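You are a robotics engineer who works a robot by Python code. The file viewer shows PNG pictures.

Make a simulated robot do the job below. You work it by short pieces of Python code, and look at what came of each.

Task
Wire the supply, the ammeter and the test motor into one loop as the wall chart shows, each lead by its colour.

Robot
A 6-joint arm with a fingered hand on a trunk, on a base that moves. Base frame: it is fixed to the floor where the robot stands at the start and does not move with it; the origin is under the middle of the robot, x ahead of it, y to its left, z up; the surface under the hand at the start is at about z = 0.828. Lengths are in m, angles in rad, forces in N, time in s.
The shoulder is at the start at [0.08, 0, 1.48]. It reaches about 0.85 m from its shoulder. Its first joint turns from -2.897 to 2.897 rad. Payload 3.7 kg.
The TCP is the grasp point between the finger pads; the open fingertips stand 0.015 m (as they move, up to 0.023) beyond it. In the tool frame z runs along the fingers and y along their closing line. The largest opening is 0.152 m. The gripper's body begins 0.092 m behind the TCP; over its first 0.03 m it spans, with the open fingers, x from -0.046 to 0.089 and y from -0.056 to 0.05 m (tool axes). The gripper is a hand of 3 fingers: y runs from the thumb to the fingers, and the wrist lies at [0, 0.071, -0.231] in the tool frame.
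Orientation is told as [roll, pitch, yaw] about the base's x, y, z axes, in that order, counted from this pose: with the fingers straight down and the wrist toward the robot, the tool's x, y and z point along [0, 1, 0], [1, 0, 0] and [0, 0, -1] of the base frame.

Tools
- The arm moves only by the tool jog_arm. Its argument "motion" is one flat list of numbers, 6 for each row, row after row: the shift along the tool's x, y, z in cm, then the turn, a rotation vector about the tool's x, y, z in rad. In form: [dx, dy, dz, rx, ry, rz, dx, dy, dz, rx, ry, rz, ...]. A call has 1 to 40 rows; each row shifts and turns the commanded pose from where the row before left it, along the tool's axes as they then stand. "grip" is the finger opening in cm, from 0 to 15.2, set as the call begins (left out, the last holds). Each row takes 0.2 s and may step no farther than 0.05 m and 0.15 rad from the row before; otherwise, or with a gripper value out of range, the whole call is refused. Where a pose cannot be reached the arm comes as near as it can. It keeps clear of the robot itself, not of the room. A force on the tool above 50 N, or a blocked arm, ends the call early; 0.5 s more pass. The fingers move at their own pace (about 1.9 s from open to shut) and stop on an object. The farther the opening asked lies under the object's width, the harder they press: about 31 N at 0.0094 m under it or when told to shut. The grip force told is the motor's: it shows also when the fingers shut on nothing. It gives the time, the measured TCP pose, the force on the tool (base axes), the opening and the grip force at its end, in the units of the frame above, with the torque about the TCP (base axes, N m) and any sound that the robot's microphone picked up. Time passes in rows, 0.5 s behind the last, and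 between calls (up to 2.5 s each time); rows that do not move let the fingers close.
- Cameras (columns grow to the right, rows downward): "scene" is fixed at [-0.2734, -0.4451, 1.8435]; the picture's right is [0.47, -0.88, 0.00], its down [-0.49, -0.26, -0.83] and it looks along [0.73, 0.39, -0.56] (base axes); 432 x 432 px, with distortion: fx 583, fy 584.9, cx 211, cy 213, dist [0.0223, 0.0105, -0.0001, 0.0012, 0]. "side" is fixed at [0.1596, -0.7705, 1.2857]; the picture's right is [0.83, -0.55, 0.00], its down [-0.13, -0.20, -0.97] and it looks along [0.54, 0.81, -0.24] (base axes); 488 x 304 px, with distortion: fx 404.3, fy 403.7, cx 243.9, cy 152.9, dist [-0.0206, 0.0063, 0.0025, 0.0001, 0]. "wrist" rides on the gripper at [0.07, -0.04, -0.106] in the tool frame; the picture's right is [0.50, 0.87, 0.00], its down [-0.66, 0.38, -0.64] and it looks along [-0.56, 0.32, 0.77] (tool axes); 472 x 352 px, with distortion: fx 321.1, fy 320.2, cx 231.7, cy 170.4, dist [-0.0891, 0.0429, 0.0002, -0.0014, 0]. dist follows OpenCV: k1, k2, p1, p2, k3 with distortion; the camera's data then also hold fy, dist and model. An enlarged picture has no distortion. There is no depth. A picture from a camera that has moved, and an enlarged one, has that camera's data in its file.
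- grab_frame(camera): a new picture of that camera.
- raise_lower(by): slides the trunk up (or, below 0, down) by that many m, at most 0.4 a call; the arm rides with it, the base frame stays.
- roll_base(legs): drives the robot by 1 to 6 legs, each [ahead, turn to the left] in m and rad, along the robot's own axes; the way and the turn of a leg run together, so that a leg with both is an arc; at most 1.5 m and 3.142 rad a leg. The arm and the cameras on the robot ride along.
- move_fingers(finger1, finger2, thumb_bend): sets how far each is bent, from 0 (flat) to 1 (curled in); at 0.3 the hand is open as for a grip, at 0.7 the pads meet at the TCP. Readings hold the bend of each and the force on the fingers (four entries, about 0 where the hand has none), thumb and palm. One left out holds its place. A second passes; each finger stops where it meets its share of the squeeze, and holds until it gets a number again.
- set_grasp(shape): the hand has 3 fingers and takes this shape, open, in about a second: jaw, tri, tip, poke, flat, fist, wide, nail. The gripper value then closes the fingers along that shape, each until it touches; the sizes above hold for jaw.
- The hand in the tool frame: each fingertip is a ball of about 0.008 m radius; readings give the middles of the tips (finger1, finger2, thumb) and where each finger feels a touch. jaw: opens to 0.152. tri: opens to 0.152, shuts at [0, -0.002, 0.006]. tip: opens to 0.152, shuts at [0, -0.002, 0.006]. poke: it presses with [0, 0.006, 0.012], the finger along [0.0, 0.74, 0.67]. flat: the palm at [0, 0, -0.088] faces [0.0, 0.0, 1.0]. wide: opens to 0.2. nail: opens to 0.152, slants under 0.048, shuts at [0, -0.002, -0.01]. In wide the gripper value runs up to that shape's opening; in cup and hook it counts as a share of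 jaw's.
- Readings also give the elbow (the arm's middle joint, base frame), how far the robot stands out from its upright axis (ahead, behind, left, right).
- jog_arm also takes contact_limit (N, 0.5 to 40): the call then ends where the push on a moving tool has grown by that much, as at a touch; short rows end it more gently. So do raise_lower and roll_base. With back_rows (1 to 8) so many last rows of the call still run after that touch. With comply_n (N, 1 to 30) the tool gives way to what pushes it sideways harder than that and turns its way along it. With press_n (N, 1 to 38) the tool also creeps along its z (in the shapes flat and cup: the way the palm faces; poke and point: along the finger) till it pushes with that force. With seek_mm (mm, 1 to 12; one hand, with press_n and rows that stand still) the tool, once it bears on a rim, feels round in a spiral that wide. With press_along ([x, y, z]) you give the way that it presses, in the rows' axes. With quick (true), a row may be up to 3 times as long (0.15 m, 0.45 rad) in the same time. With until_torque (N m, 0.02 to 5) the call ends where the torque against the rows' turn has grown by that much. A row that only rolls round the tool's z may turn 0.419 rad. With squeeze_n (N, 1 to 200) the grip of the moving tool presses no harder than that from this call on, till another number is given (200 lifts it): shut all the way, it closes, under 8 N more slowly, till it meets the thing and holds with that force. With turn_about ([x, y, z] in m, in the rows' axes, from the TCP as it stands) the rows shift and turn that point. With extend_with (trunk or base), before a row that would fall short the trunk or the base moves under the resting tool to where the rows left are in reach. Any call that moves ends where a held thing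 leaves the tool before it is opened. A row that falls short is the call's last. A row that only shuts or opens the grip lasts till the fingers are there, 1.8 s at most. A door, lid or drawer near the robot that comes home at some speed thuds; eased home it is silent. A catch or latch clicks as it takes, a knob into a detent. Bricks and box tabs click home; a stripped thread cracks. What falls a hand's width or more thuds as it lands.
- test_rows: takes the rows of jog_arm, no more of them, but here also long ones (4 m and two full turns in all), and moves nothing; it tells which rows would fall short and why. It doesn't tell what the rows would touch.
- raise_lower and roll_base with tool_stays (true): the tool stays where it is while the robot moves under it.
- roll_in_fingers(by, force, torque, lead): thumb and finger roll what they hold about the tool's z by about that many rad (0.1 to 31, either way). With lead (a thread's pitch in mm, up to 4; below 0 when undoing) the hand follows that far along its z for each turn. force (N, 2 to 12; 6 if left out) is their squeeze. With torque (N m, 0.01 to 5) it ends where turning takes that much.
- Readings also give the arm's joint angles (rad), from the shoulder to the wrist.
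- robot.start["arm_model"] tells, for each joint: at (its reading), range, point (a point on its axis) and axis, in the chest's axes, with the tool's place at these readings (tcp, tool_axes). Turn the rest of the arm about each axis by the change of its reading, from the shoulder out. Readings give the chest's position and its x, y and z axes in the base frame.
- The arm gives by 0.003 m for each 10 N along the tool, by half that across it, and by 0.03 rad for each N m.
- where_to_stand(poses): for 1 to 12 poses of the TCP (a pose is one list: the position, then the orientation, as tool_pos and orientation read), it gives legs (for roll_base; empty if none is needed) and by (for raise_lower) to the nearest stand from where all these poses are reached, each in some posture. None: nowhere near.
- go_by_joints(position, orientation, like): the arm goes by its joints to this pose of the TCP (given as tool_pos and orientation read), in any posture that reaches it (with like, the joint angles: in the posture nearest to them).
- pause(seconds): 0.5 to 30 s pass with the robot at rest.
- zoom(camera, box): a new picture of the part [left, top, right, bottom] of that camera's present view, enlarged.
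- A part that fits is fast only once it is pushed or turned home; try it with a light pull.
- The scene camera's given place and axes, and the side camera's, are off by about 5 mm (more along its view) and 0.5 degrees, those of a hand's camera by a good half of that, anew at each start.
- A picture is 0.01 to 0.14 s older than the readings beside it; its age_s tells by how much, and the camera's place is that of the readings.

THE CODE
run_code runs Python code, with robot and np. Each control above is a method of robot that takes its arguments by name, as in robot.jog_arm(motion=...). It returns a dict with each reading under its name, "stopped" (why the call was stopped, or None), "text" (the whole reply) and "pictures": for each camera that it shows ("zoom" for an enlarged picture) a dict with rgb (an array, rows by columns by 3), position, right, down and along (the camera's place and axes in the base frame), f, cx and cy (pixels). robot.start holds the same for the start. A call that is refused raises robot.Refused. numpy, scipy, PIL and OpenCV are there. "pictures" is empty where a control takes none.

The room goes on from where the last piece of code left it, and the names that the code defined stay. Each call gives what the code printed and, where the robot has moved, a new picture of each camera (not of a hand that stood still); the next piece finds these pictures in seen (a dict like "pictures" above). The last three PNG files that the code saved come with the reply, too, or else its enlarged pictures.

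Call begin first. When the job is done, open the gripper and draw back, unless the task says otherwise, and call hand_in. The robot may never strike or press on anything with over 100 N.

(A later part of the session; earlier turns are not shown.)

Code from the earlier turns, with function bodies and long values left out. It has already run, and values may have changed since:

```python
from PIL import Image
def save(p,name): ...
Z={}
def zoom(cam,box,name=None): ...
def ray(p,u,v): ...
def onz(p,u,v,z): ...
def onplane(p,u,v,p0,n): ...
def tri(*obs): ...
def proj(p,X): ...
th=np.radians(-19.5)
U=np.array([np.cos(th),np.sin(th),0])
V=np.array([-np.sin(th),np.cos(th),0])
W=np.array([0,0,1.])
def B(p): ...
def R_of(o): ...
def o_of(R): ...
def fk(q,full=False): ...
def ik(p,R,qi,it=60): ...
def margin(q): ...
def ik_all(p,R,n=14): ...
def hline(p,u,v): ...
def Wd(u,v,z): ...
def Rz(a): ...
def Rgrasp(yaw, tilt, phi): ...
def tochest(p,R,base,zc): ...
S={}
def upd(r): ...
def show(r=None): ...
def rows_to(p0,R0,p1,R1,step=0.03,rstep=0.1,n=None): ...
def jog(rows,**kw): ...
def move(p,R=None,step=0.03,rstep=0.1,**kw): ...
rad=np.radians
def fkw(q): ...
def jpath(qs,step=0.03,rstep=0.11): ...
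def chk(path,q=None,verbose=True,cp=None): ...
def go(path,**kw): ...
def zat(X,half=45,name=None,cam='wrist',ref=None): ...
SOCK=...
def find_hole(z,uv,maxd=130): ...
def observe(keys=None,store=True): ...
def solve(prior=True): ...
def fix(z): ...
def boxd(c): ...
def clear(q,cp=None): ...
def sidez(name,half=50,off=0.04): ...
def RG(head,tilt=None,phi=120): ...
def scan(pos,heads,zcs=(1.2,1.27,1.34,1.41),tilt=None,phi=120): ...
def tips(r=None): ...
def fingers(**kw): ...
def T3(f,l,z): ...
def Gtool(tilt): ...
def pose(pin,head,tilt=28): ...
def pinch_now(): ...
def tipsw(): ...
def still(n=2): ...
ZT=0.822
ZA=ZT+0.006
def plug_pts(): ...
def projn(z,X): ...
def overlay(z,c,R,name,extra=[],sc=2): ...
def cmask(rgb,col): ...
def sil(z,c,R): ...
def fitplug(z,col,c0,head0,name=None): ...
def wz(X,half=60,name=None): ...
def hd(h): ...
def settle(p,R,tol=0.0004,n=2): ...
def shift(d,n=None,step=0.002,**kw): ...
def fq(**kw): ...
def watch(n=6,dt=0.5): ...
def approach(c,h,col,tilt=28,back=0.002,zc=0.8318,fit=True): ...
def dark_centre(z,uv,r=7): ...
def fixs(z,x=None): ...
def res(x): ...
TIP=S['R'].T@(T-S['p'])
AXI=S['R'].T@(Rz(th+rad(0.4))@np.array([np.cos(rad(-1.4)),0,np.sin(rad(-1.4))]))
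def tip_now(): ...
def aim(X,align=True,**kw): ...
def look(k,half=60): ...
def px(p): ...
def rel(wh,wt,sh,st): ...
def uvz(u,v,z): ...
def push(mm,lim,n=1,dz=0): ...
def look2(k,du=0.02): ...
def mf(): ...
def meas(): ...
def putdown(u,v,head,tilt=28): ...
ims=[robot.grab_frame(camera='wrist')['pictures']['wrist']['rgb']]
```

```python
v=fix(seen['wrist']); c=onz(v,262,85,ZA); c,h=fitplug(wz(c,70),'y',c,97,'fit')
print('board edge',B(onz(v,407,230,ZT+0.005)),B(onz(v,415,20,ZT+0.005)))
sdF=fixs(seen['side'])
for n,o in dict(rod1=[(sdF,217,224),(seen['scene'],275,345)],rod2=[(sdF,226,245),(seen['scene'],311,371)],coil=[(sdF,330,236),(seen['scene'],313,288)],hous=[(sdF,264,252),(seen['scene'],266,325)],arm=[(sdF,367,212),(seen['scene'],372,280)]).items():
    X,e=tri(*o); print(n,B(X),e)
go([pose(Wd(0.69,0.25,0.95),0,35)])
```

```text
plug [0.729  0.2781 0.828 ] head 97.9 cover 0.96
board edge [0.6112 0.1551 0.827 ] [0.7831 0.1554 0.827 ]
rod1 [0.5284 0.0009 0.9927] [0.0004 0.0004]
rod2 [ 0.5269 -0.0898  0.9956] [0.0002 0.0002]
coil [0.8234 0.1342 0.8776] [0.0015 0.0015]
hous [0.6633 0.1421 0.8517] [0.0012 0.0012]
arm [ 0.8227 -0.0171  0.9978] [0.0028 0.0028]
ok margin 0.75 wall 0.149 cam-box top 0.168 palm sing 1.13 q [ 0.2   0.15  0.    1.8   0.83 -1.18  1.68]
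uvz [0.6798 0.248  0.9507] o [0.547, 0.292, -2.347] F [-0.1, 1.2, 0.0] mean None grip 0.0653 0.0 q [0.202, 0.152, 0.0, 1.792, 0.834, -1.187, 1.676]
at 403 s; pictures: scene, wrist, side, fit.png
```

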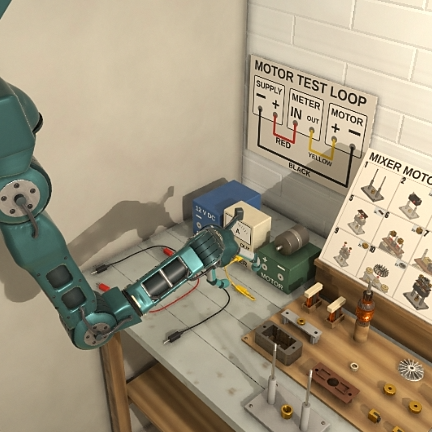

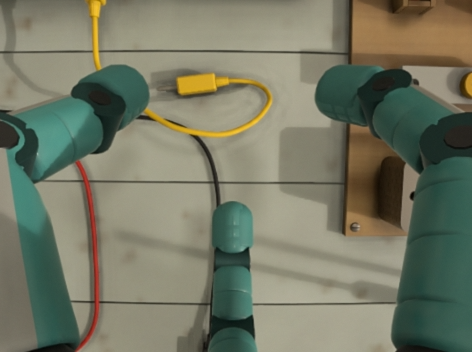

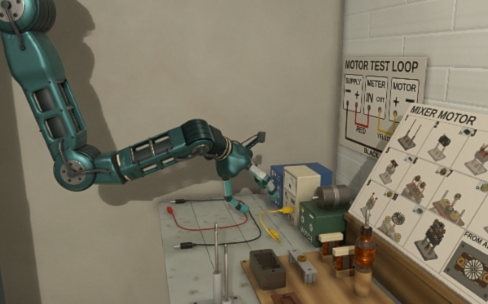

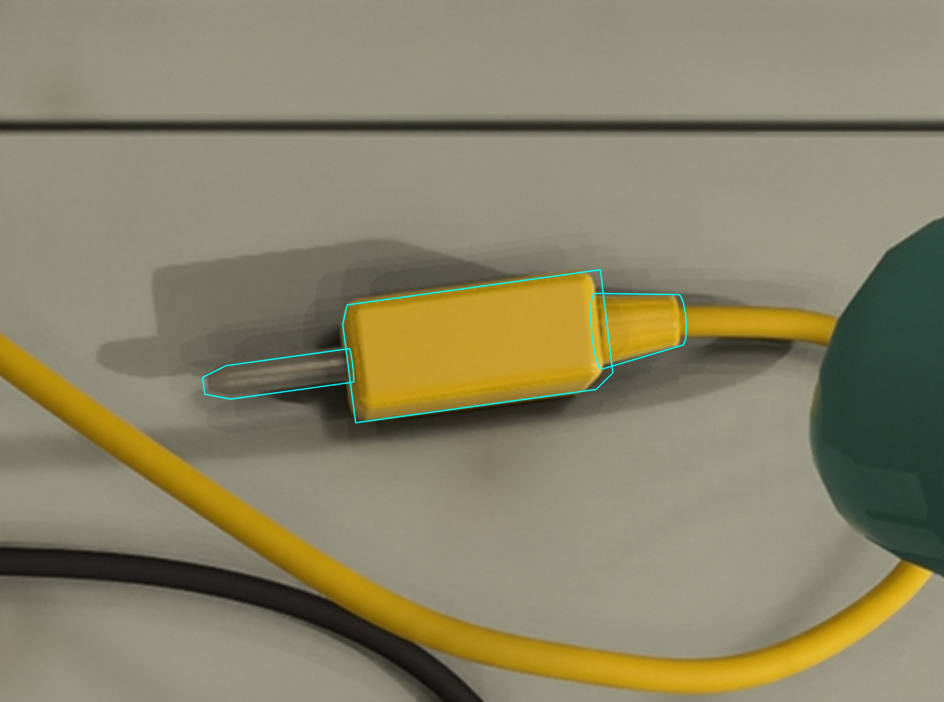

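```python
def boxd(c):
    u,v,z=B(c); d=[]
    for u0,u1,v0,v1,zt in [(0.8074,1.1,0.45,0.555,0.94),(0.8074,1.0,0.313,0.425,0.971),(0.8074,1.0,0.185,0.295,0.906),(0.818,0.95,0.21,0.272,0.965),(0.52,0.535,-0.1,0.008,0.997),(0.58,0.88,-0.1,0.15,0.88),(0.8,0.85,-0.04,0.0,1.0)]:
        d.append(np.linalg.norm([max(u0-u,0,u-u1),max(v0-v,0,v-v1),max(z-zt,0)]))
    return min(d)
robot.move_fingers(finger1=0.6,thumb_bend=0.6,finger2=0.845); fingers(finger1=0.695,thumb_bend=0.695)
P0=np.array([0.7535,0.246]); C0=np.array([0.727,0.288])
def rot2(p,c_,a): a=rad(a); return c_+np.array([[np.cos(a),-np.sin(a)],[np.sin(a),np.cos(a)]])@(p-c_)
arc=[pose(Wd(*rot2(P0,C0,a),0.8345),max(a,-40)) for a in range(-10,-81,-10)]
print(chk([pose(Wd(*P0,0.88),0),pose(Wd(*P0,0.8345),0)]+arc))
go([pose(Wd(*P0,0.875),0)])
r=move(*pose(Wd(*P0,0.8345),0),step=0.003,contact_limit=2.5); print(tipsw())
ims=[robot.grab_frame(camera='wrist')['pictures']['wrist']['rgb']]
for i,(p,R) in enumerate(arc):
    r=move(p,R,step=0.003,rstep=0.05,contact_limit=3)
    if r['stopped']: break
    if i in (3,7): ims.append(robot.grab_frame(camera='wrist')['pictures']['wrist']['rgb'])
Image.fromarray(np.hstack(ims)).save('seq.png'); sidez('t1',50,0.0)
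```

```text
{'finger1': 0.695, 'thumb_bend': 0.695} bend [0.69, 0.84, 0.69] tips(f,l,z) [[5.5, 8.8, 6.8], [12.5, 0.8, -16.0], [5.7, -9.1, 7.1]] ff [0.0, 0.0, 0.0, 0.0, 0.0, 0.0] gf 0.0
ok margin 0.13 wall 0.032 cam-box top 0.062 palm sing 0.52 q [-0.14  0.18  0.    1.39 -0.2  -0.56  2.87]
(np.True_, array([-0.1352,  0.1801,  0.    ,  1.3897, -0.1964, -0.5647,  2.8748]))
ok margin 0.85 wall 0.052 cam-box top 0.102 palm sing 1.03 q [ 0.17  0.4   0.    1.22  0.87 -1.03  1.53]
uvz [0.7444 0.2456 0.8747] o [0.426, 0.243, -2.38] F [0.7, -0.1, -0.4] mean None grip 0.0035 0.1 q [0.171, 0.401, 0.0, 1.208, 0.885, -1.026, 1.515]
[[0.7503 0.2381 0.8326]
 [0.7458 0.2463 0.856 ]
 [0.7506 0.256  0.8324]]
at 419 s; pictures: scene, wrist, side, seq.png, t1.png
```

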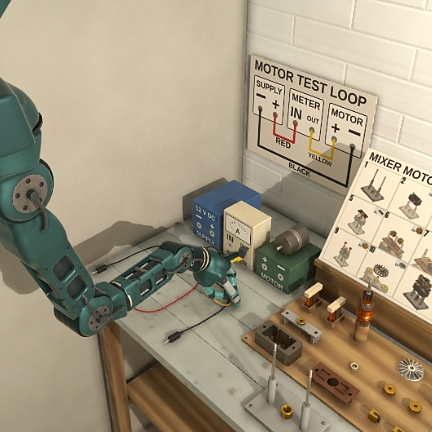

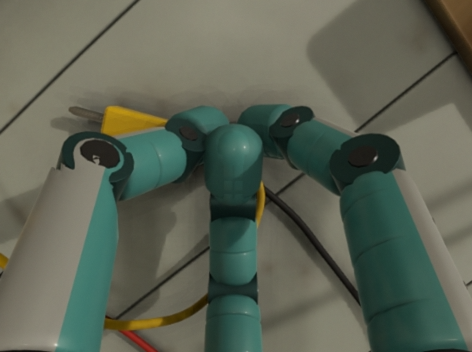

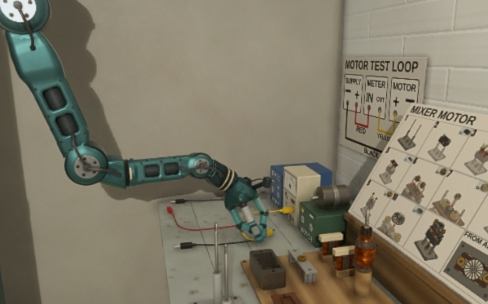

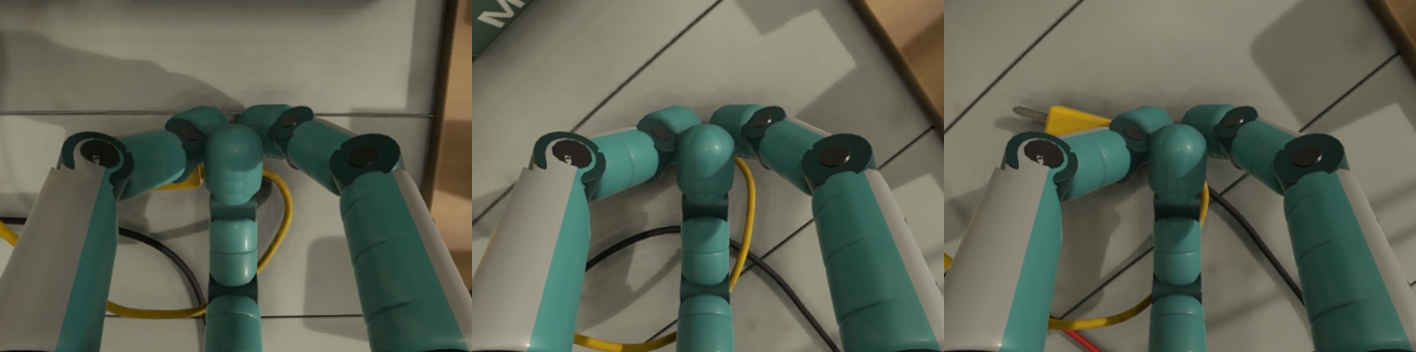

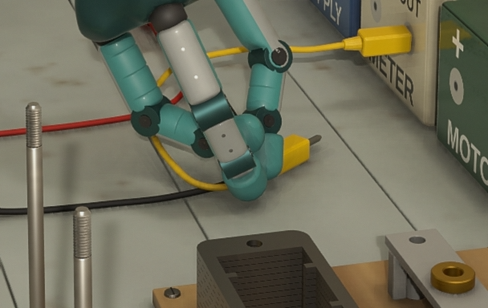

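```python
r=shift(uvz(-6,12,0),step=0.002,contact_limit=3)
r=shift(uvz(2,-4,0),step=0.002); r=shift(uvz(0,0,55),step=0.005)
robot.move_fingers(finger1=0.53,thumb_bend=0.53,finger2=0.55)
go([pose(Wd(0.69,0.28,0.92),5)])
v=fix(robot.grab_frame(camera='wrist')['pictures']['wrist'])
c,h=fitplug(wz(Wd(0.715,0.285,ZA),80),'y',Wd(0.715,0.285,ZA),20,'fit')
```

```text
STOPPED: stopped in row 3: the held thing left the tool; the commanded pose is now the measured one
ok margin 0.27 wall 0.103 cam-box top 0.074 palm sing 0.61 q [ 0.13  0.22  0.    1.67  0.81 -1.24  1.7 ]
uvz [0.6797 0.2773 0.9205] o [0.437, 0.243, -2.292] F [-0.6, 0.6, -1.1] mean None grip 0.0545 0.1 q [0.141, 0.213, 0.0, 1.665, 0.819, -1.243, 1.689]
plug [0.689  0.2981 0.828 ] head 31.8 cover 0.98
at 426 s; pictures: scene, wrist, side, fit.png
```

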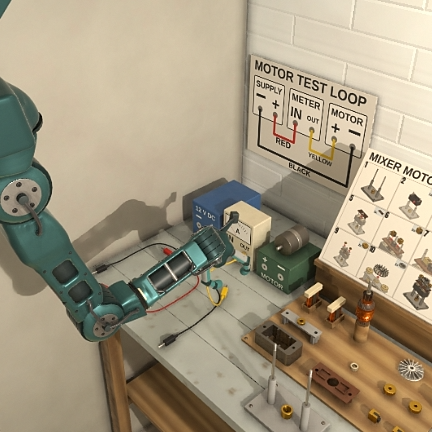

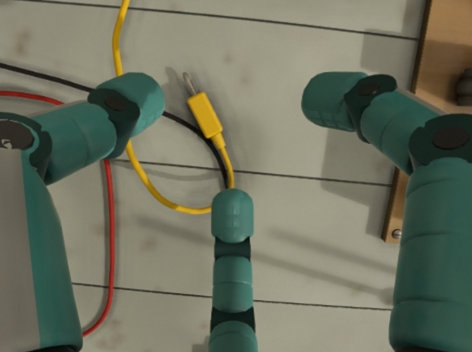

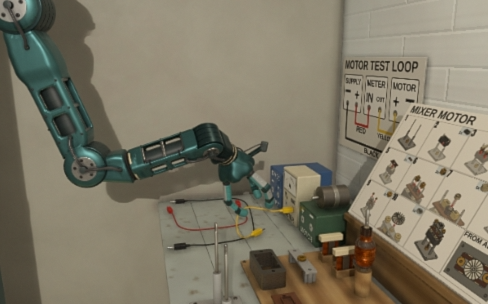

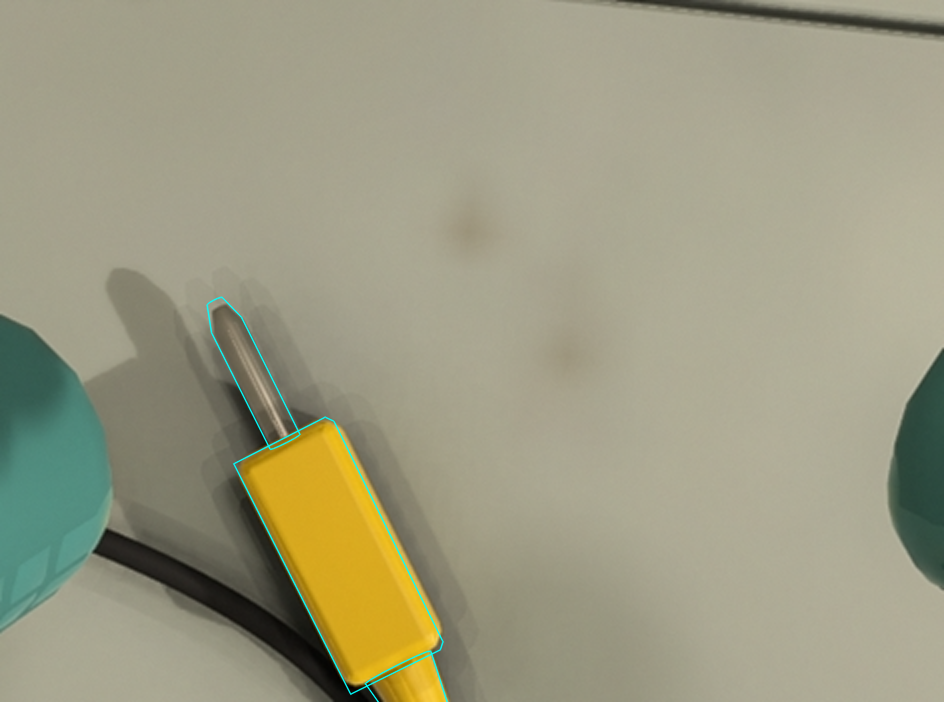

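```python
robot.move_fingers(finger1=0.57,thumb_bend=0.62,finger2=0.845); upd(robot.pause(seconds=0.5))
g=c+0.001*hd(h); g[2]=0.8325
go([pose(g+[0,0,0.03],h)])
r=move(*pose(g,h),step=0.002,contact_limit=2.5); print(tipsw())
ims=[robot.grab_frame(camera='wrist')['pictures']['wrist']['rgb']]
r=shift(0.032*hd(h-80),step=0.002,contact_limit=3); print(tipsw())
ims.append(robot.grab_frame(camera='wrist')['pictures']['wrist']['rgb'])
r=shift(0.004*hd(h+90),step=0.002); r=shift(uvz(0,0,50),step=0.005); show()
robot.move_fingers(finger1=0.53,thumb_bend=0.53,finger2=0.55); upd(robot.pause(seconds=0.5))
Image.fromarray(np.hstack(ims)).save('seq.png')
c=c+0.024*hd(h-85); c,h=fitplug(wz(c,90),'y',c,h,'fit')
```

```text
ok margin 0.52 wall 0.087 palm-box top 0.090 palm sing 1.28 q [ 0.21  0.38  0.    1.2   1.01 -1.49  1.13]
uvz [0.6821 0.2943 0.8656] o [0.432, 0.24, -1.824] F [0.1, -0.2, -0.3] mean None grip 0.0352 0.0 q [0.209, 0.382, 0.0, 1.201, 1.016, -1.497, 1.131]
[[0.711  0.2769 0.8353]
 [0.6827 0.2952 0.8529]
 [0.6801 0.3169 0.8322]]
[[0.7319 0.2516 0.8343]
 [0.7037 0.2699 0.8519]
 [0.7011 0.2916 0.8312]]
uvz [0.6981 0.2711 0.8833] o [0.424, 0.231, -1.83] F [-0.3, -0.7, 0.6] mean None grip 0.0352 0.0 q [0.246, 0.456, 0.0, 1.152, 1.007, -1.545, 1.14]
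plug [0.7058 0.2792 0.828 ] head 38.8 cover 0.97
at 441 s; pictures: scene, wrist, side, seq.png, fit.png
```

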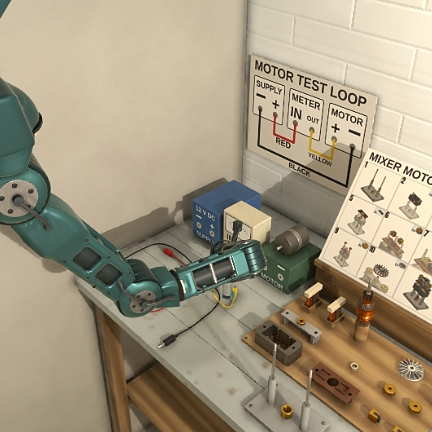

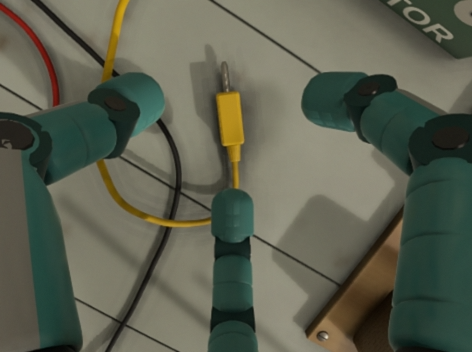

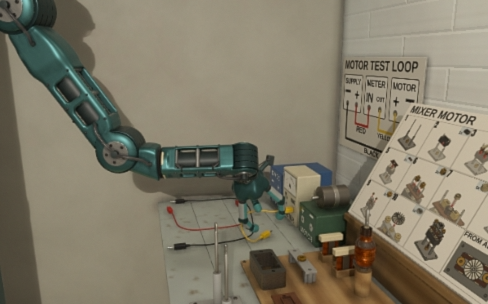

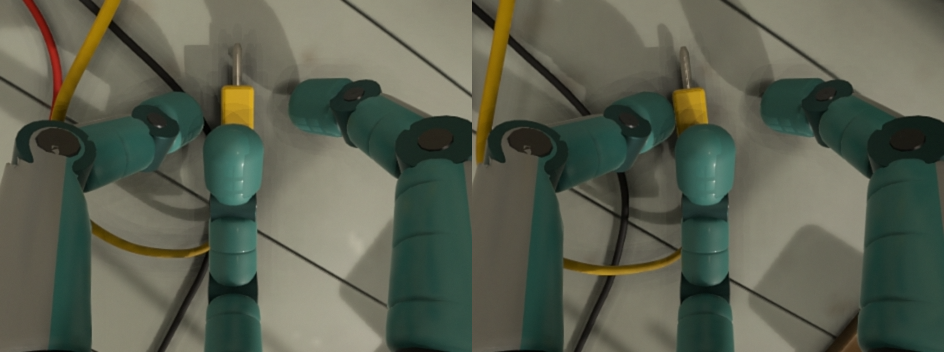

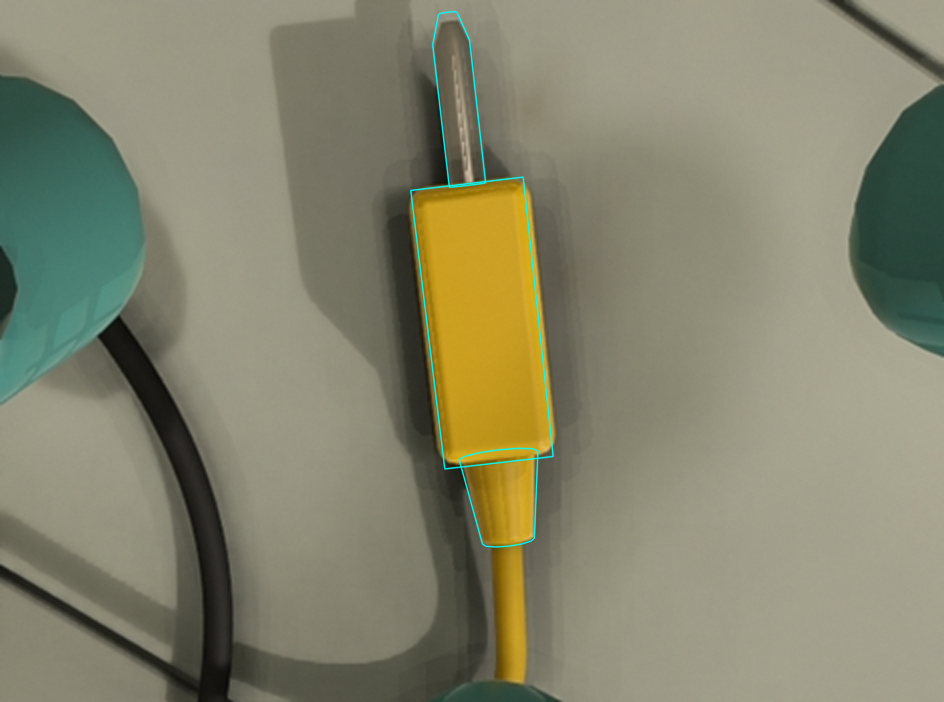

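```python
def pinch_close(c):
    ims=[zat(c,100)['rgb']]
    fingers(finger1=0.625,thumb_bend=0.655); fingers(thumb_bend=0.675); ims.append(zat(c,100)['rgb'])
    fingers(finger1=0.72); watch(2)
    r=shift([0,0,0.008],step=0.001); watch(2); ims.append(zat(c,100)['rgb'])
    Image.fromarray(np.hstack(ims)).save('seq.png')
c,h=approach(c,h,'y',zc=0.8315,back=0.002)
pinch_close(c); sidez('t1',45,0.02)
```

```text
ok margin 0.31 wall 0.078 palm-box top 0.115 palm sing 1.70 q [ 0.3   0.46  0.    1.16  1.02 -1.7   1.06]
uvz [0.6783 0.2573 0.8895] o [0.435, 0.237, -1.703] F [0.3, 0.4, 0.0] mean None grip 0.0546 0.1 q [0.305, 0.457, 0.0, 1.166, 1.021, -1.702, 1.051]
plug [0.7062 0.2799 0.828 ] head 38.9 cover 0.97
ok margin 0.38 wall 0.056 palm-box top 0.074 palm sing 1.54 q [ 0.26  0.55  0.    0.85  1.01 -1.54  0.88]
uvz [0.6979 0.2739 0.8469] o [0.432, 0.237, -1.706] F [-0.4, -0.5, -0.2] mean None grip 0.0323 0.1 q [0.258, 0.55, 0.0, 0.841, 1.014, -1.539, 0.88]
pinch [0.7034 0.2778 0.8318] want [0.7046 0.2787 0.8315]
{'finger1': 0.64, 'thumb_bend': 0.64} bend [0.64, 0.84, 0.64] tips(f,l,z) [[9.8, 17.4, 6.1], [12.1, -0.0, -15.7], [9.8, -17.0, 5.7]] ff [0.0, 0.0, 0.1, 0.0, 0.0, 0.0] gf 0.1
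[[0.7157 0.2656 0.8324]
 [0.6984 0.2741 0.8528]
 [0.694  0.2923 0.8328]] [0.7037 0.2783 0.832 ]
{'finger1': 0.625, 'thumb_bend': 0.655} bend [0.62, 0.84, 0.65] tips(f,l,z) [[10.7, 20.3, 5.5], [12.1, -0.0, -15.7], [8.7, -16.1, 5.5]] ff [0.0, 0.0, 0.1, 0.1, 0.1, 0.0] gf 0.1
{'thumb_bend': 0.675} bend [0.62, 0.84, 0.67] tips(f,l,z) [[10.7, 20.3, 5.5], [12.1, -0.0, -15.7], [6.6, -11.9, 5.7]] ff [0.0, 0.0, 0.0, 0.1, 0.2, 0.0] gf 0.2
{'finger1': 0.72} bend [0.66, 0.84, 0.67] tips(f,l,z) [[7.1, 12.3, 8.1], [12.1, -0.0, -15.7], [6.6, -11.9, 5.7]] ff [15.7, 0.0, 0.0, 0.1, 11.5, 0.0] gf 14.1
452.3 [0.66, 0.84, 0.68] [[7.1, 12.3, 8.1], [12.1, -0.0, -15.7], [5.9, -10.9, 6.6]] [15.8, 0.1, 0.0, 0.0, 12.7, 0.1] 14.0 [-1.47, 0.65, 4.9]
452.8 [0.66, 0.84, 0.68] [[7.1, 12.3, 8.1], [12.1, -0.0, -15.7], [5.9, -10.9, 6.6]] [15.9, 0.0, 0.0, 0.1, 12.6, 0.0] 14.8 [-1.78, 0.15, 4.88]
454.9 [0.65, 0.84, 0.68] [[7.7, 14.0, 8.9], [12.1, -0.0, -15.7], [5.9, -9.5, 6.5]] [10.8, 0.0, 0.0, 0.1, 10.7, 0.1] 10.6 [-0.11, 0.09, -0.54]
455.4 [0.65, 0.84, 0.68] [[7.7, 14.0, 8.9], [12.1, -0.0, -15.7], [5.9, -9.5, 6.5]] [10.7, 0.1, 0.1, 0.0, 10.7, 0.0] 10.7 [0.32, 0.35, -0.18]
at 455 s; pictures: scene, wrist, side, fit.png, seq.png, t1.png
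```

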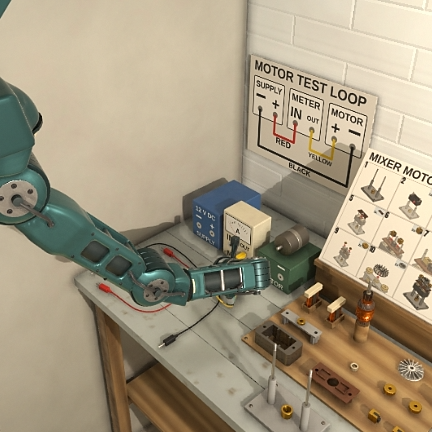

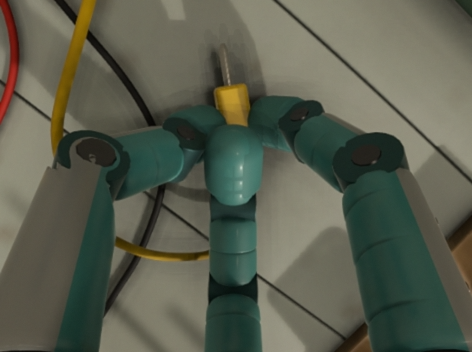

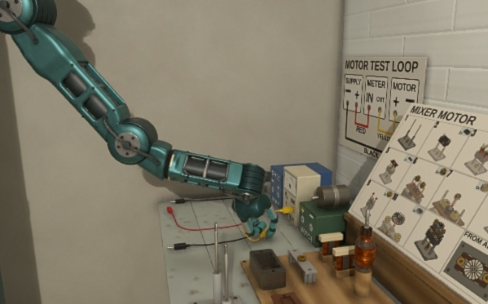

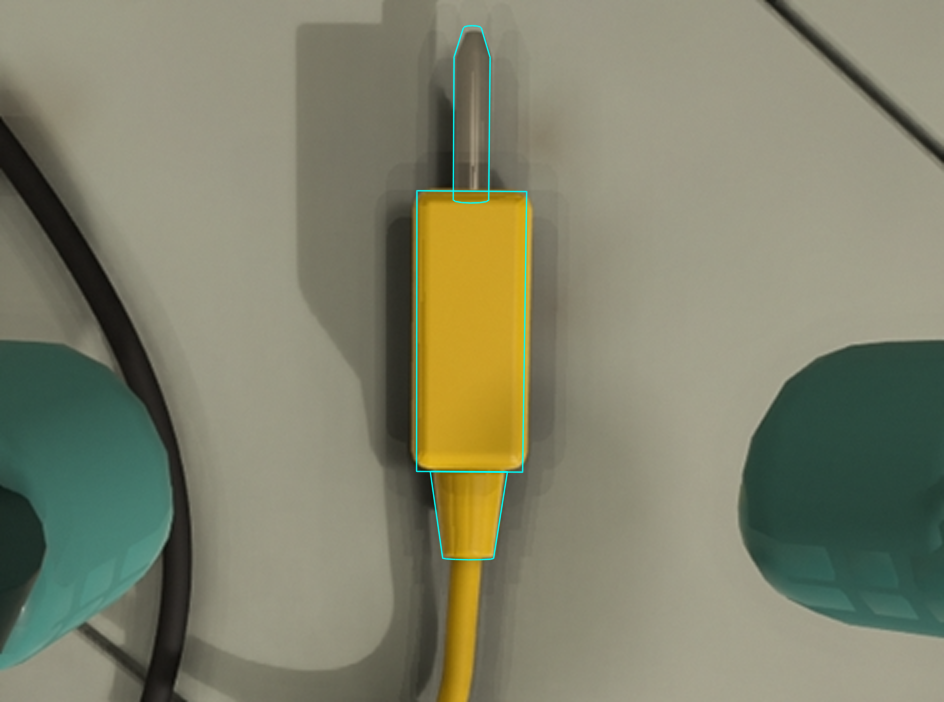

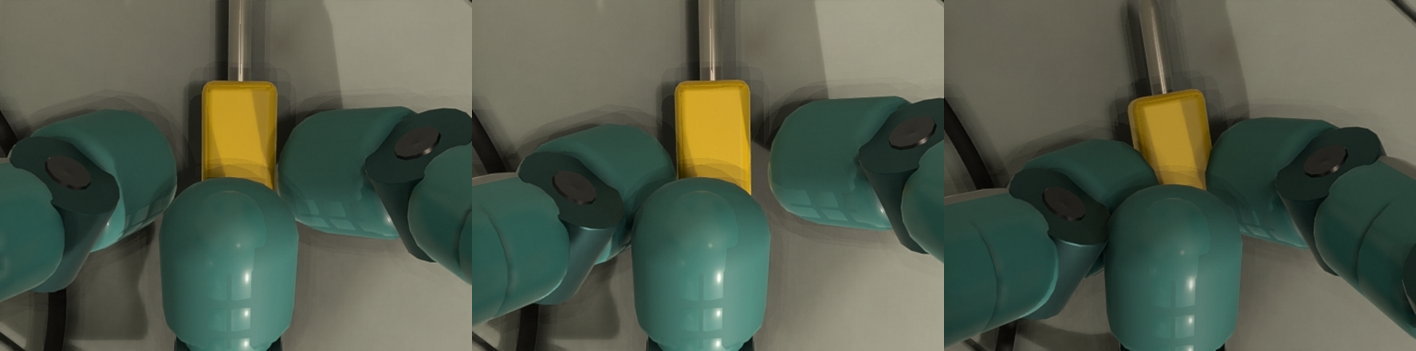

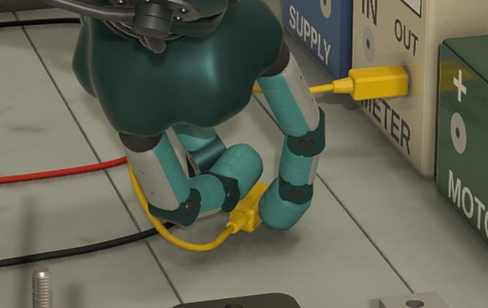

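```python
go([pose(Wd(0.71,0.275,0.865),25),pose(Wd(0.738,0.2687,0.8715),-10)],step=0.008,rstep=0.05); watch(1)
meas()
```

```text
ok margin 0.51 wall 0.058 palm-box top 0.074 palm sing 0.85 q [ 0.06  0.3   0.    1.36  0.68 -0.85  1.81]
uvz [0.7276 0.271  0.8719] o [0.438, 0.24, -2.558] F [-0.1, 0.3, -1.0] mean None grip 0.0092 11.2 q [0.051, 0.297, 0.0, 1.358, 0.679, -0.841, 1.812]
460.3 [0.64, 0.84, 0.68] [[7.7, 14.0, 8.9], [12.1, -0.0, -15.7], [5.9, -9.5, 6.5]] [10.6, 0.0, 0.0, 0.1, 10.6, 0.0] 10.6 [0.07, -0.04, -0.14]
at 460 s; pictures: scene, wrist, side, mw.png, ms.png
```

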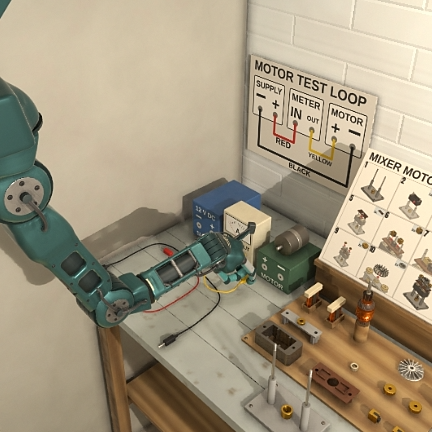

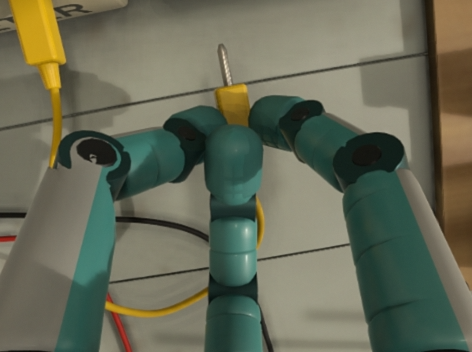

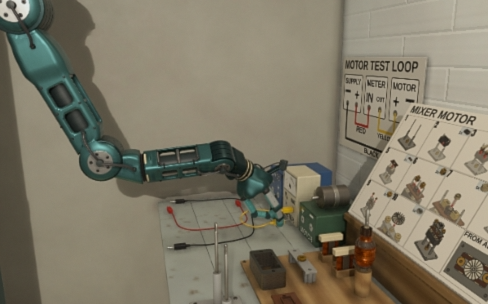

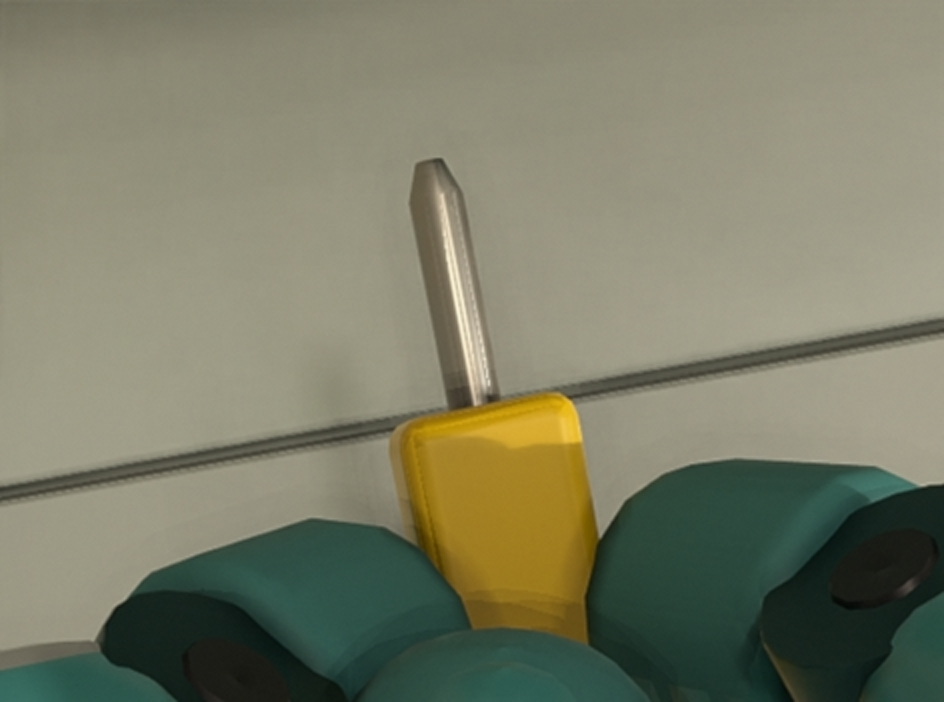

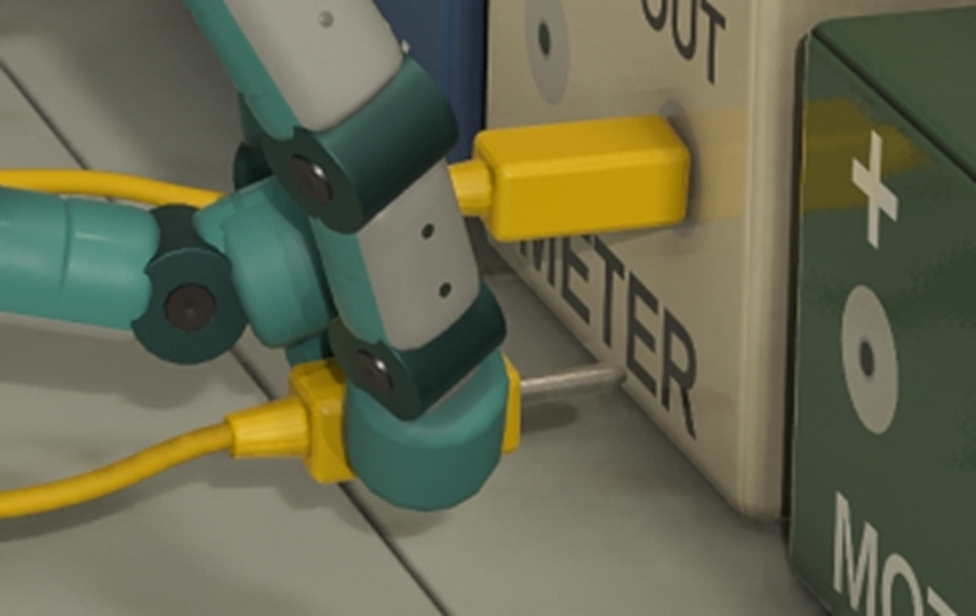

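```python
def inhand(wt,wb,st,sr):
    global TIP,AXI
    T,e=tri((Z['mw'],*px(wt)),(Z['ms'],*px(st)))
    pitch=0
    for i in range(3):
        Fp=onz(Z['mw'],*px(wb),T[2]-0.0175*np.sin(pitch)); d=T-Fp; yaw=np.arctan2(d@V,d@U)
        Rl=onplane(Z['ms'],*px(sr),T,np.cross(d,W)); d2=T-Rl; pitch=np.arcsin(d2[2]/np.linalg.norm(d2))
    print('tip',B(T),e,'pin len %.4f total %.4f yaw %.1f pitch %.1f'%(np.linalg.norm(d),np.linalg.norm(d2),np.degrees(yaw),np.degrees(pitch)),'pinch',B(pinch_now()))
    TIP=S['R'].T@(T-Z['mw']['pt']*0.5-S['p']*0.5); AXI=S['R'].T@(Rz(th+yaw)@np.array([np.cos(pitch),0,np.sin(pitch)]))
inhand((429,159),(474,405),(624,375),(231,437))
aim(SOCK['Mp']-0.006*U,step=0.003,rstep=0.01,contact_limit=3); show(); print(B(tip_now()))
look('Mp')
```

```text
tip [0.7727 0.2707 0.8663] [0.0002 0.0002] pin len 0.0174 total 0.0560 yaw 0.7 pitch 3.2 pinch [0.7375 0.2692 0.8707]
uvz [0.7581 0.2708 0.8752] o [0.387, 0.206, -2.578] F [0.1, 0.6, -0.5] mean None grip 0.0092 10.7 q [0.049, 0.431, 0.0, 1.187, 0.661, -0.855, 1.843]
[0.8027 0.2694 0.8665]
at 463 s; pictures: scene, wrist, side, lw.png, ls.png
```

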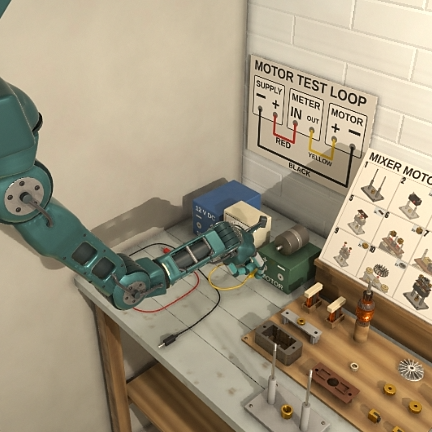

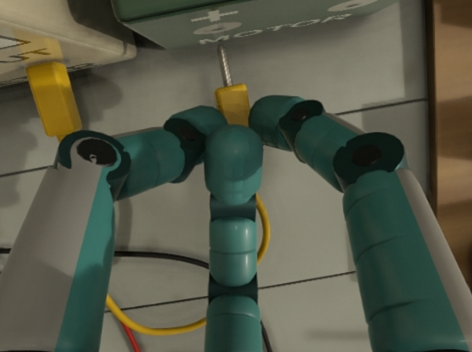

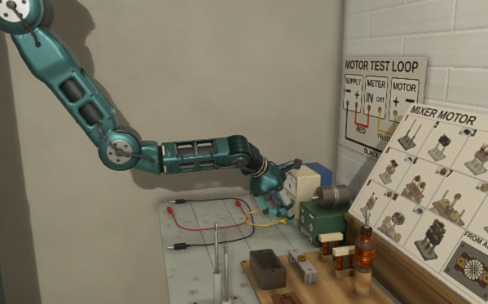

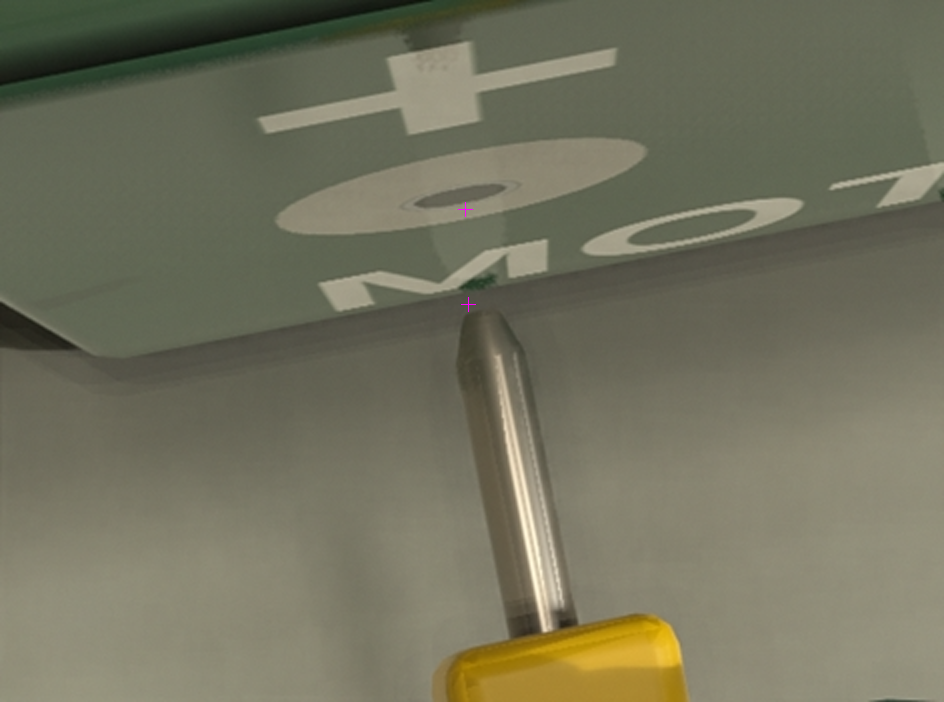

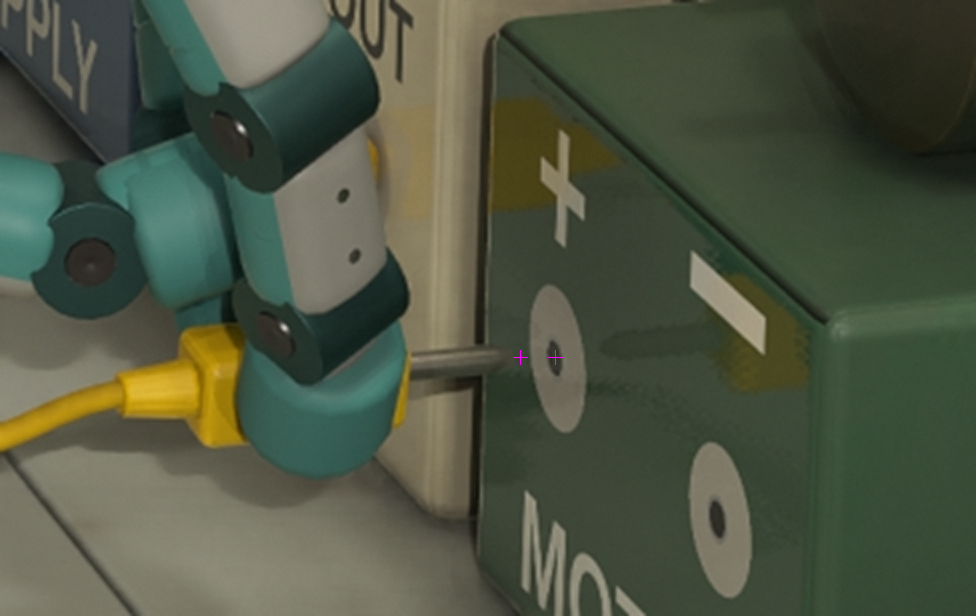

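```python
d=B(rel((461,195),(483,311),(555,357),(515,358)))*1000
shift(uvz(2,d[1],d[2]),step=0.001); u0=B(tip_now())[0]; print(B(tip_now()))
r=shift(uvz(d[0]-2+13,0,0),step=0.0007,contact_limit=6); F=mf(); print(B(tip_now()))
look2('Mp',0.012)
```

```text
hole [0.8079 0.2689 0.8662] [0.0003 0.0003] tip [0.8019 0.2688 0.8666] [0.0002 0.0002] to go (mm) [ 5.98  0.11 -0.47]
[0.8036 0.2684 0.8664]
pinch [0.7857 0.2674 0.8738] F [-4.9 -0.2 -0.4] ff [11.9, 0.0, 0.0, 0.1, 12.0, 0.1] [[9.5, 14.1, 9.5], [5.2, -8.8, 6.7]]
[0.8205 0.2679 0.8668]
at 470 s; pictures: scene, wrist, side, lw.png, ls.png
```

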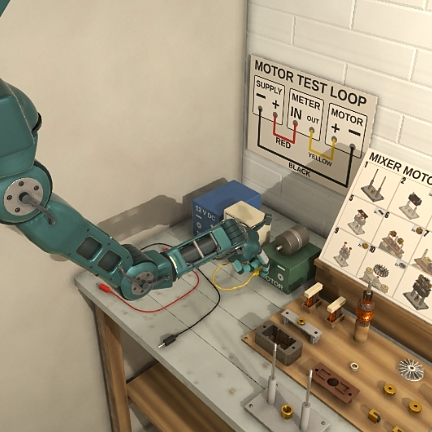

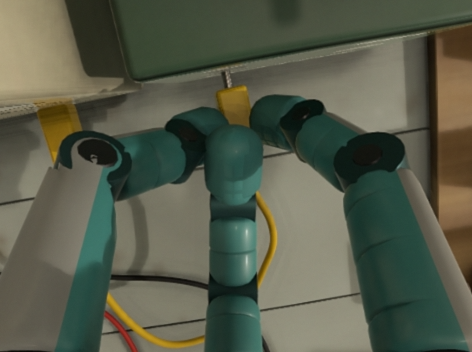

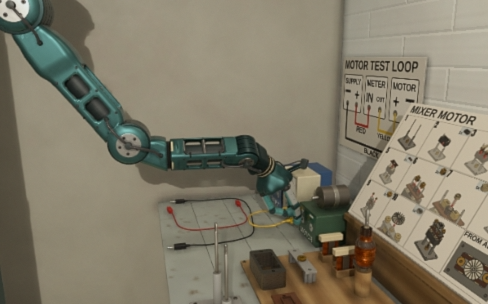

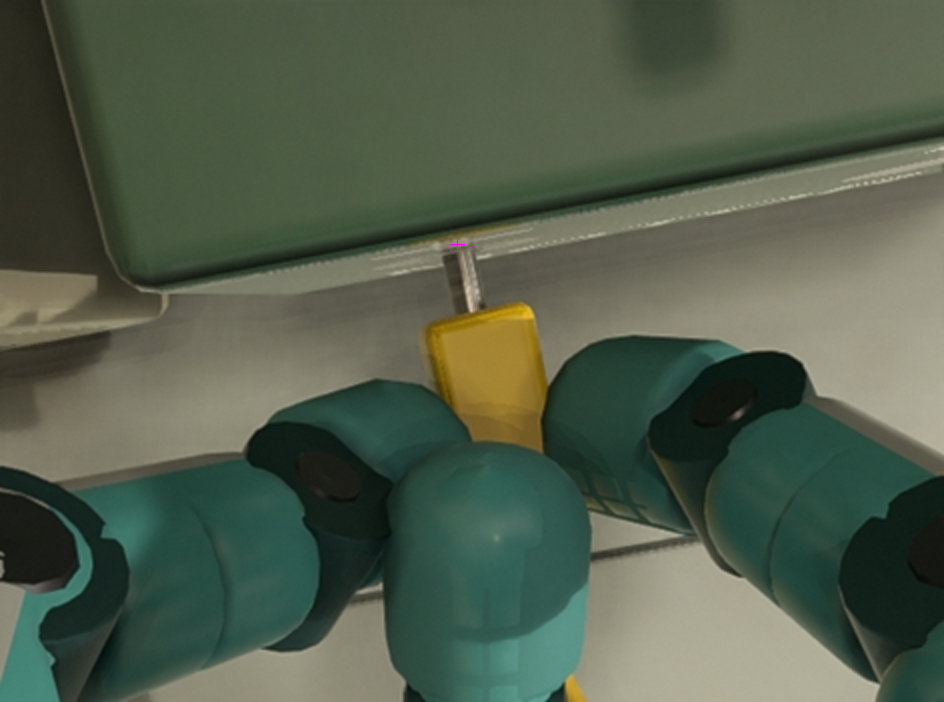

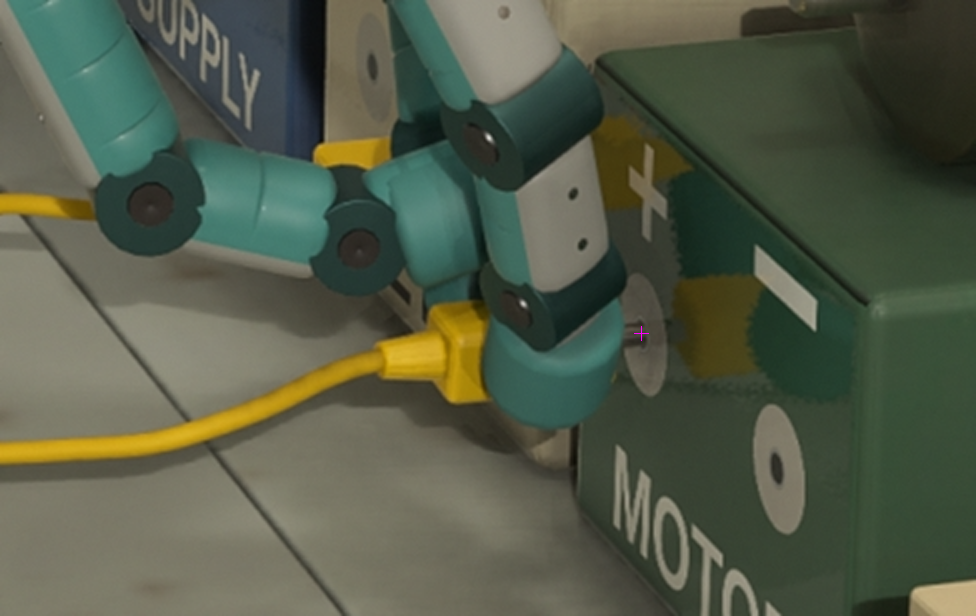

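```python
def seat(k,n=6,mm=2.5,fmax=13):
    ims=[]
    for i in range(n):
        r=shift(uvz(mm,0,0),step=0.0006,contact_limit=7); F=mf()
        ims.append(zat(SOCK[k]-0.014*U,70)['rgb'])
        if F[0]<-fmax or r['stopped'] or min(S['r']['finger forces'][0],S['r']['finger forces'][4])<3: break
    while len(ims)%3: ims.append(ims[0]*0)
    Image.fromarray(np.vstack([np.hstack(ims[i:i+3]) for i in range(0,len(ims),3)])).save('seq.png')
    look2(k,0.012)
seat('Mp',5)
```

```text
pinch [0.7855 0.2686 0.8727] F [-8.  -0.3 -0.2] ff [12.9, 0.0, 0.0, 0.0, 12.8, 0.0] [[9.5, 14.1, 9.5], [6.1, -8.7, 4.9]]
pinch [0.7912 0.2687 0.8733] F [-1.8 -3.3 -0.3] ff [11.5, 0.1, 0.0, 0.0, 13.7, 0.0] [[8.6, 14.3, 10.1], [3.0, -6.2, 4.0]]
pinch [0.7934 0.2681 0.8727] F [-4.5  2.1  0.4] ff [11.9, 0.1, 0.0, 0.0, 14.6, 0.0] [[8.9, 14.4, 9.9], [4.3, -6.1, 2.1]]
pinch [0.7928 0.2705 0.8725] F [-7.5  2.8  0.8] ff [12.7, 0.0, 0.1, 0.1, 16.7, 0.0] [[8.5, 14.7, 9.9], [3.6, -5.0, 2.0]]
STOPPED: stopped in row 5: the force on the tool changed by as much as was asked; the commanded pose now lies on the row's line, as far along as the tool got
pinch [0.7948 0.2685 0.8725] F [-1.1  0.3 -0.3] ff [6.0, 0.1, 0.1, 0.0, 6.8, 0.1] [[6.5, 12.1, 8.1], [4.7, -7.5, 5.0]]
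at 482 s; pictures: scene, wrist, side, seq.png, lw.png, ls.png
```

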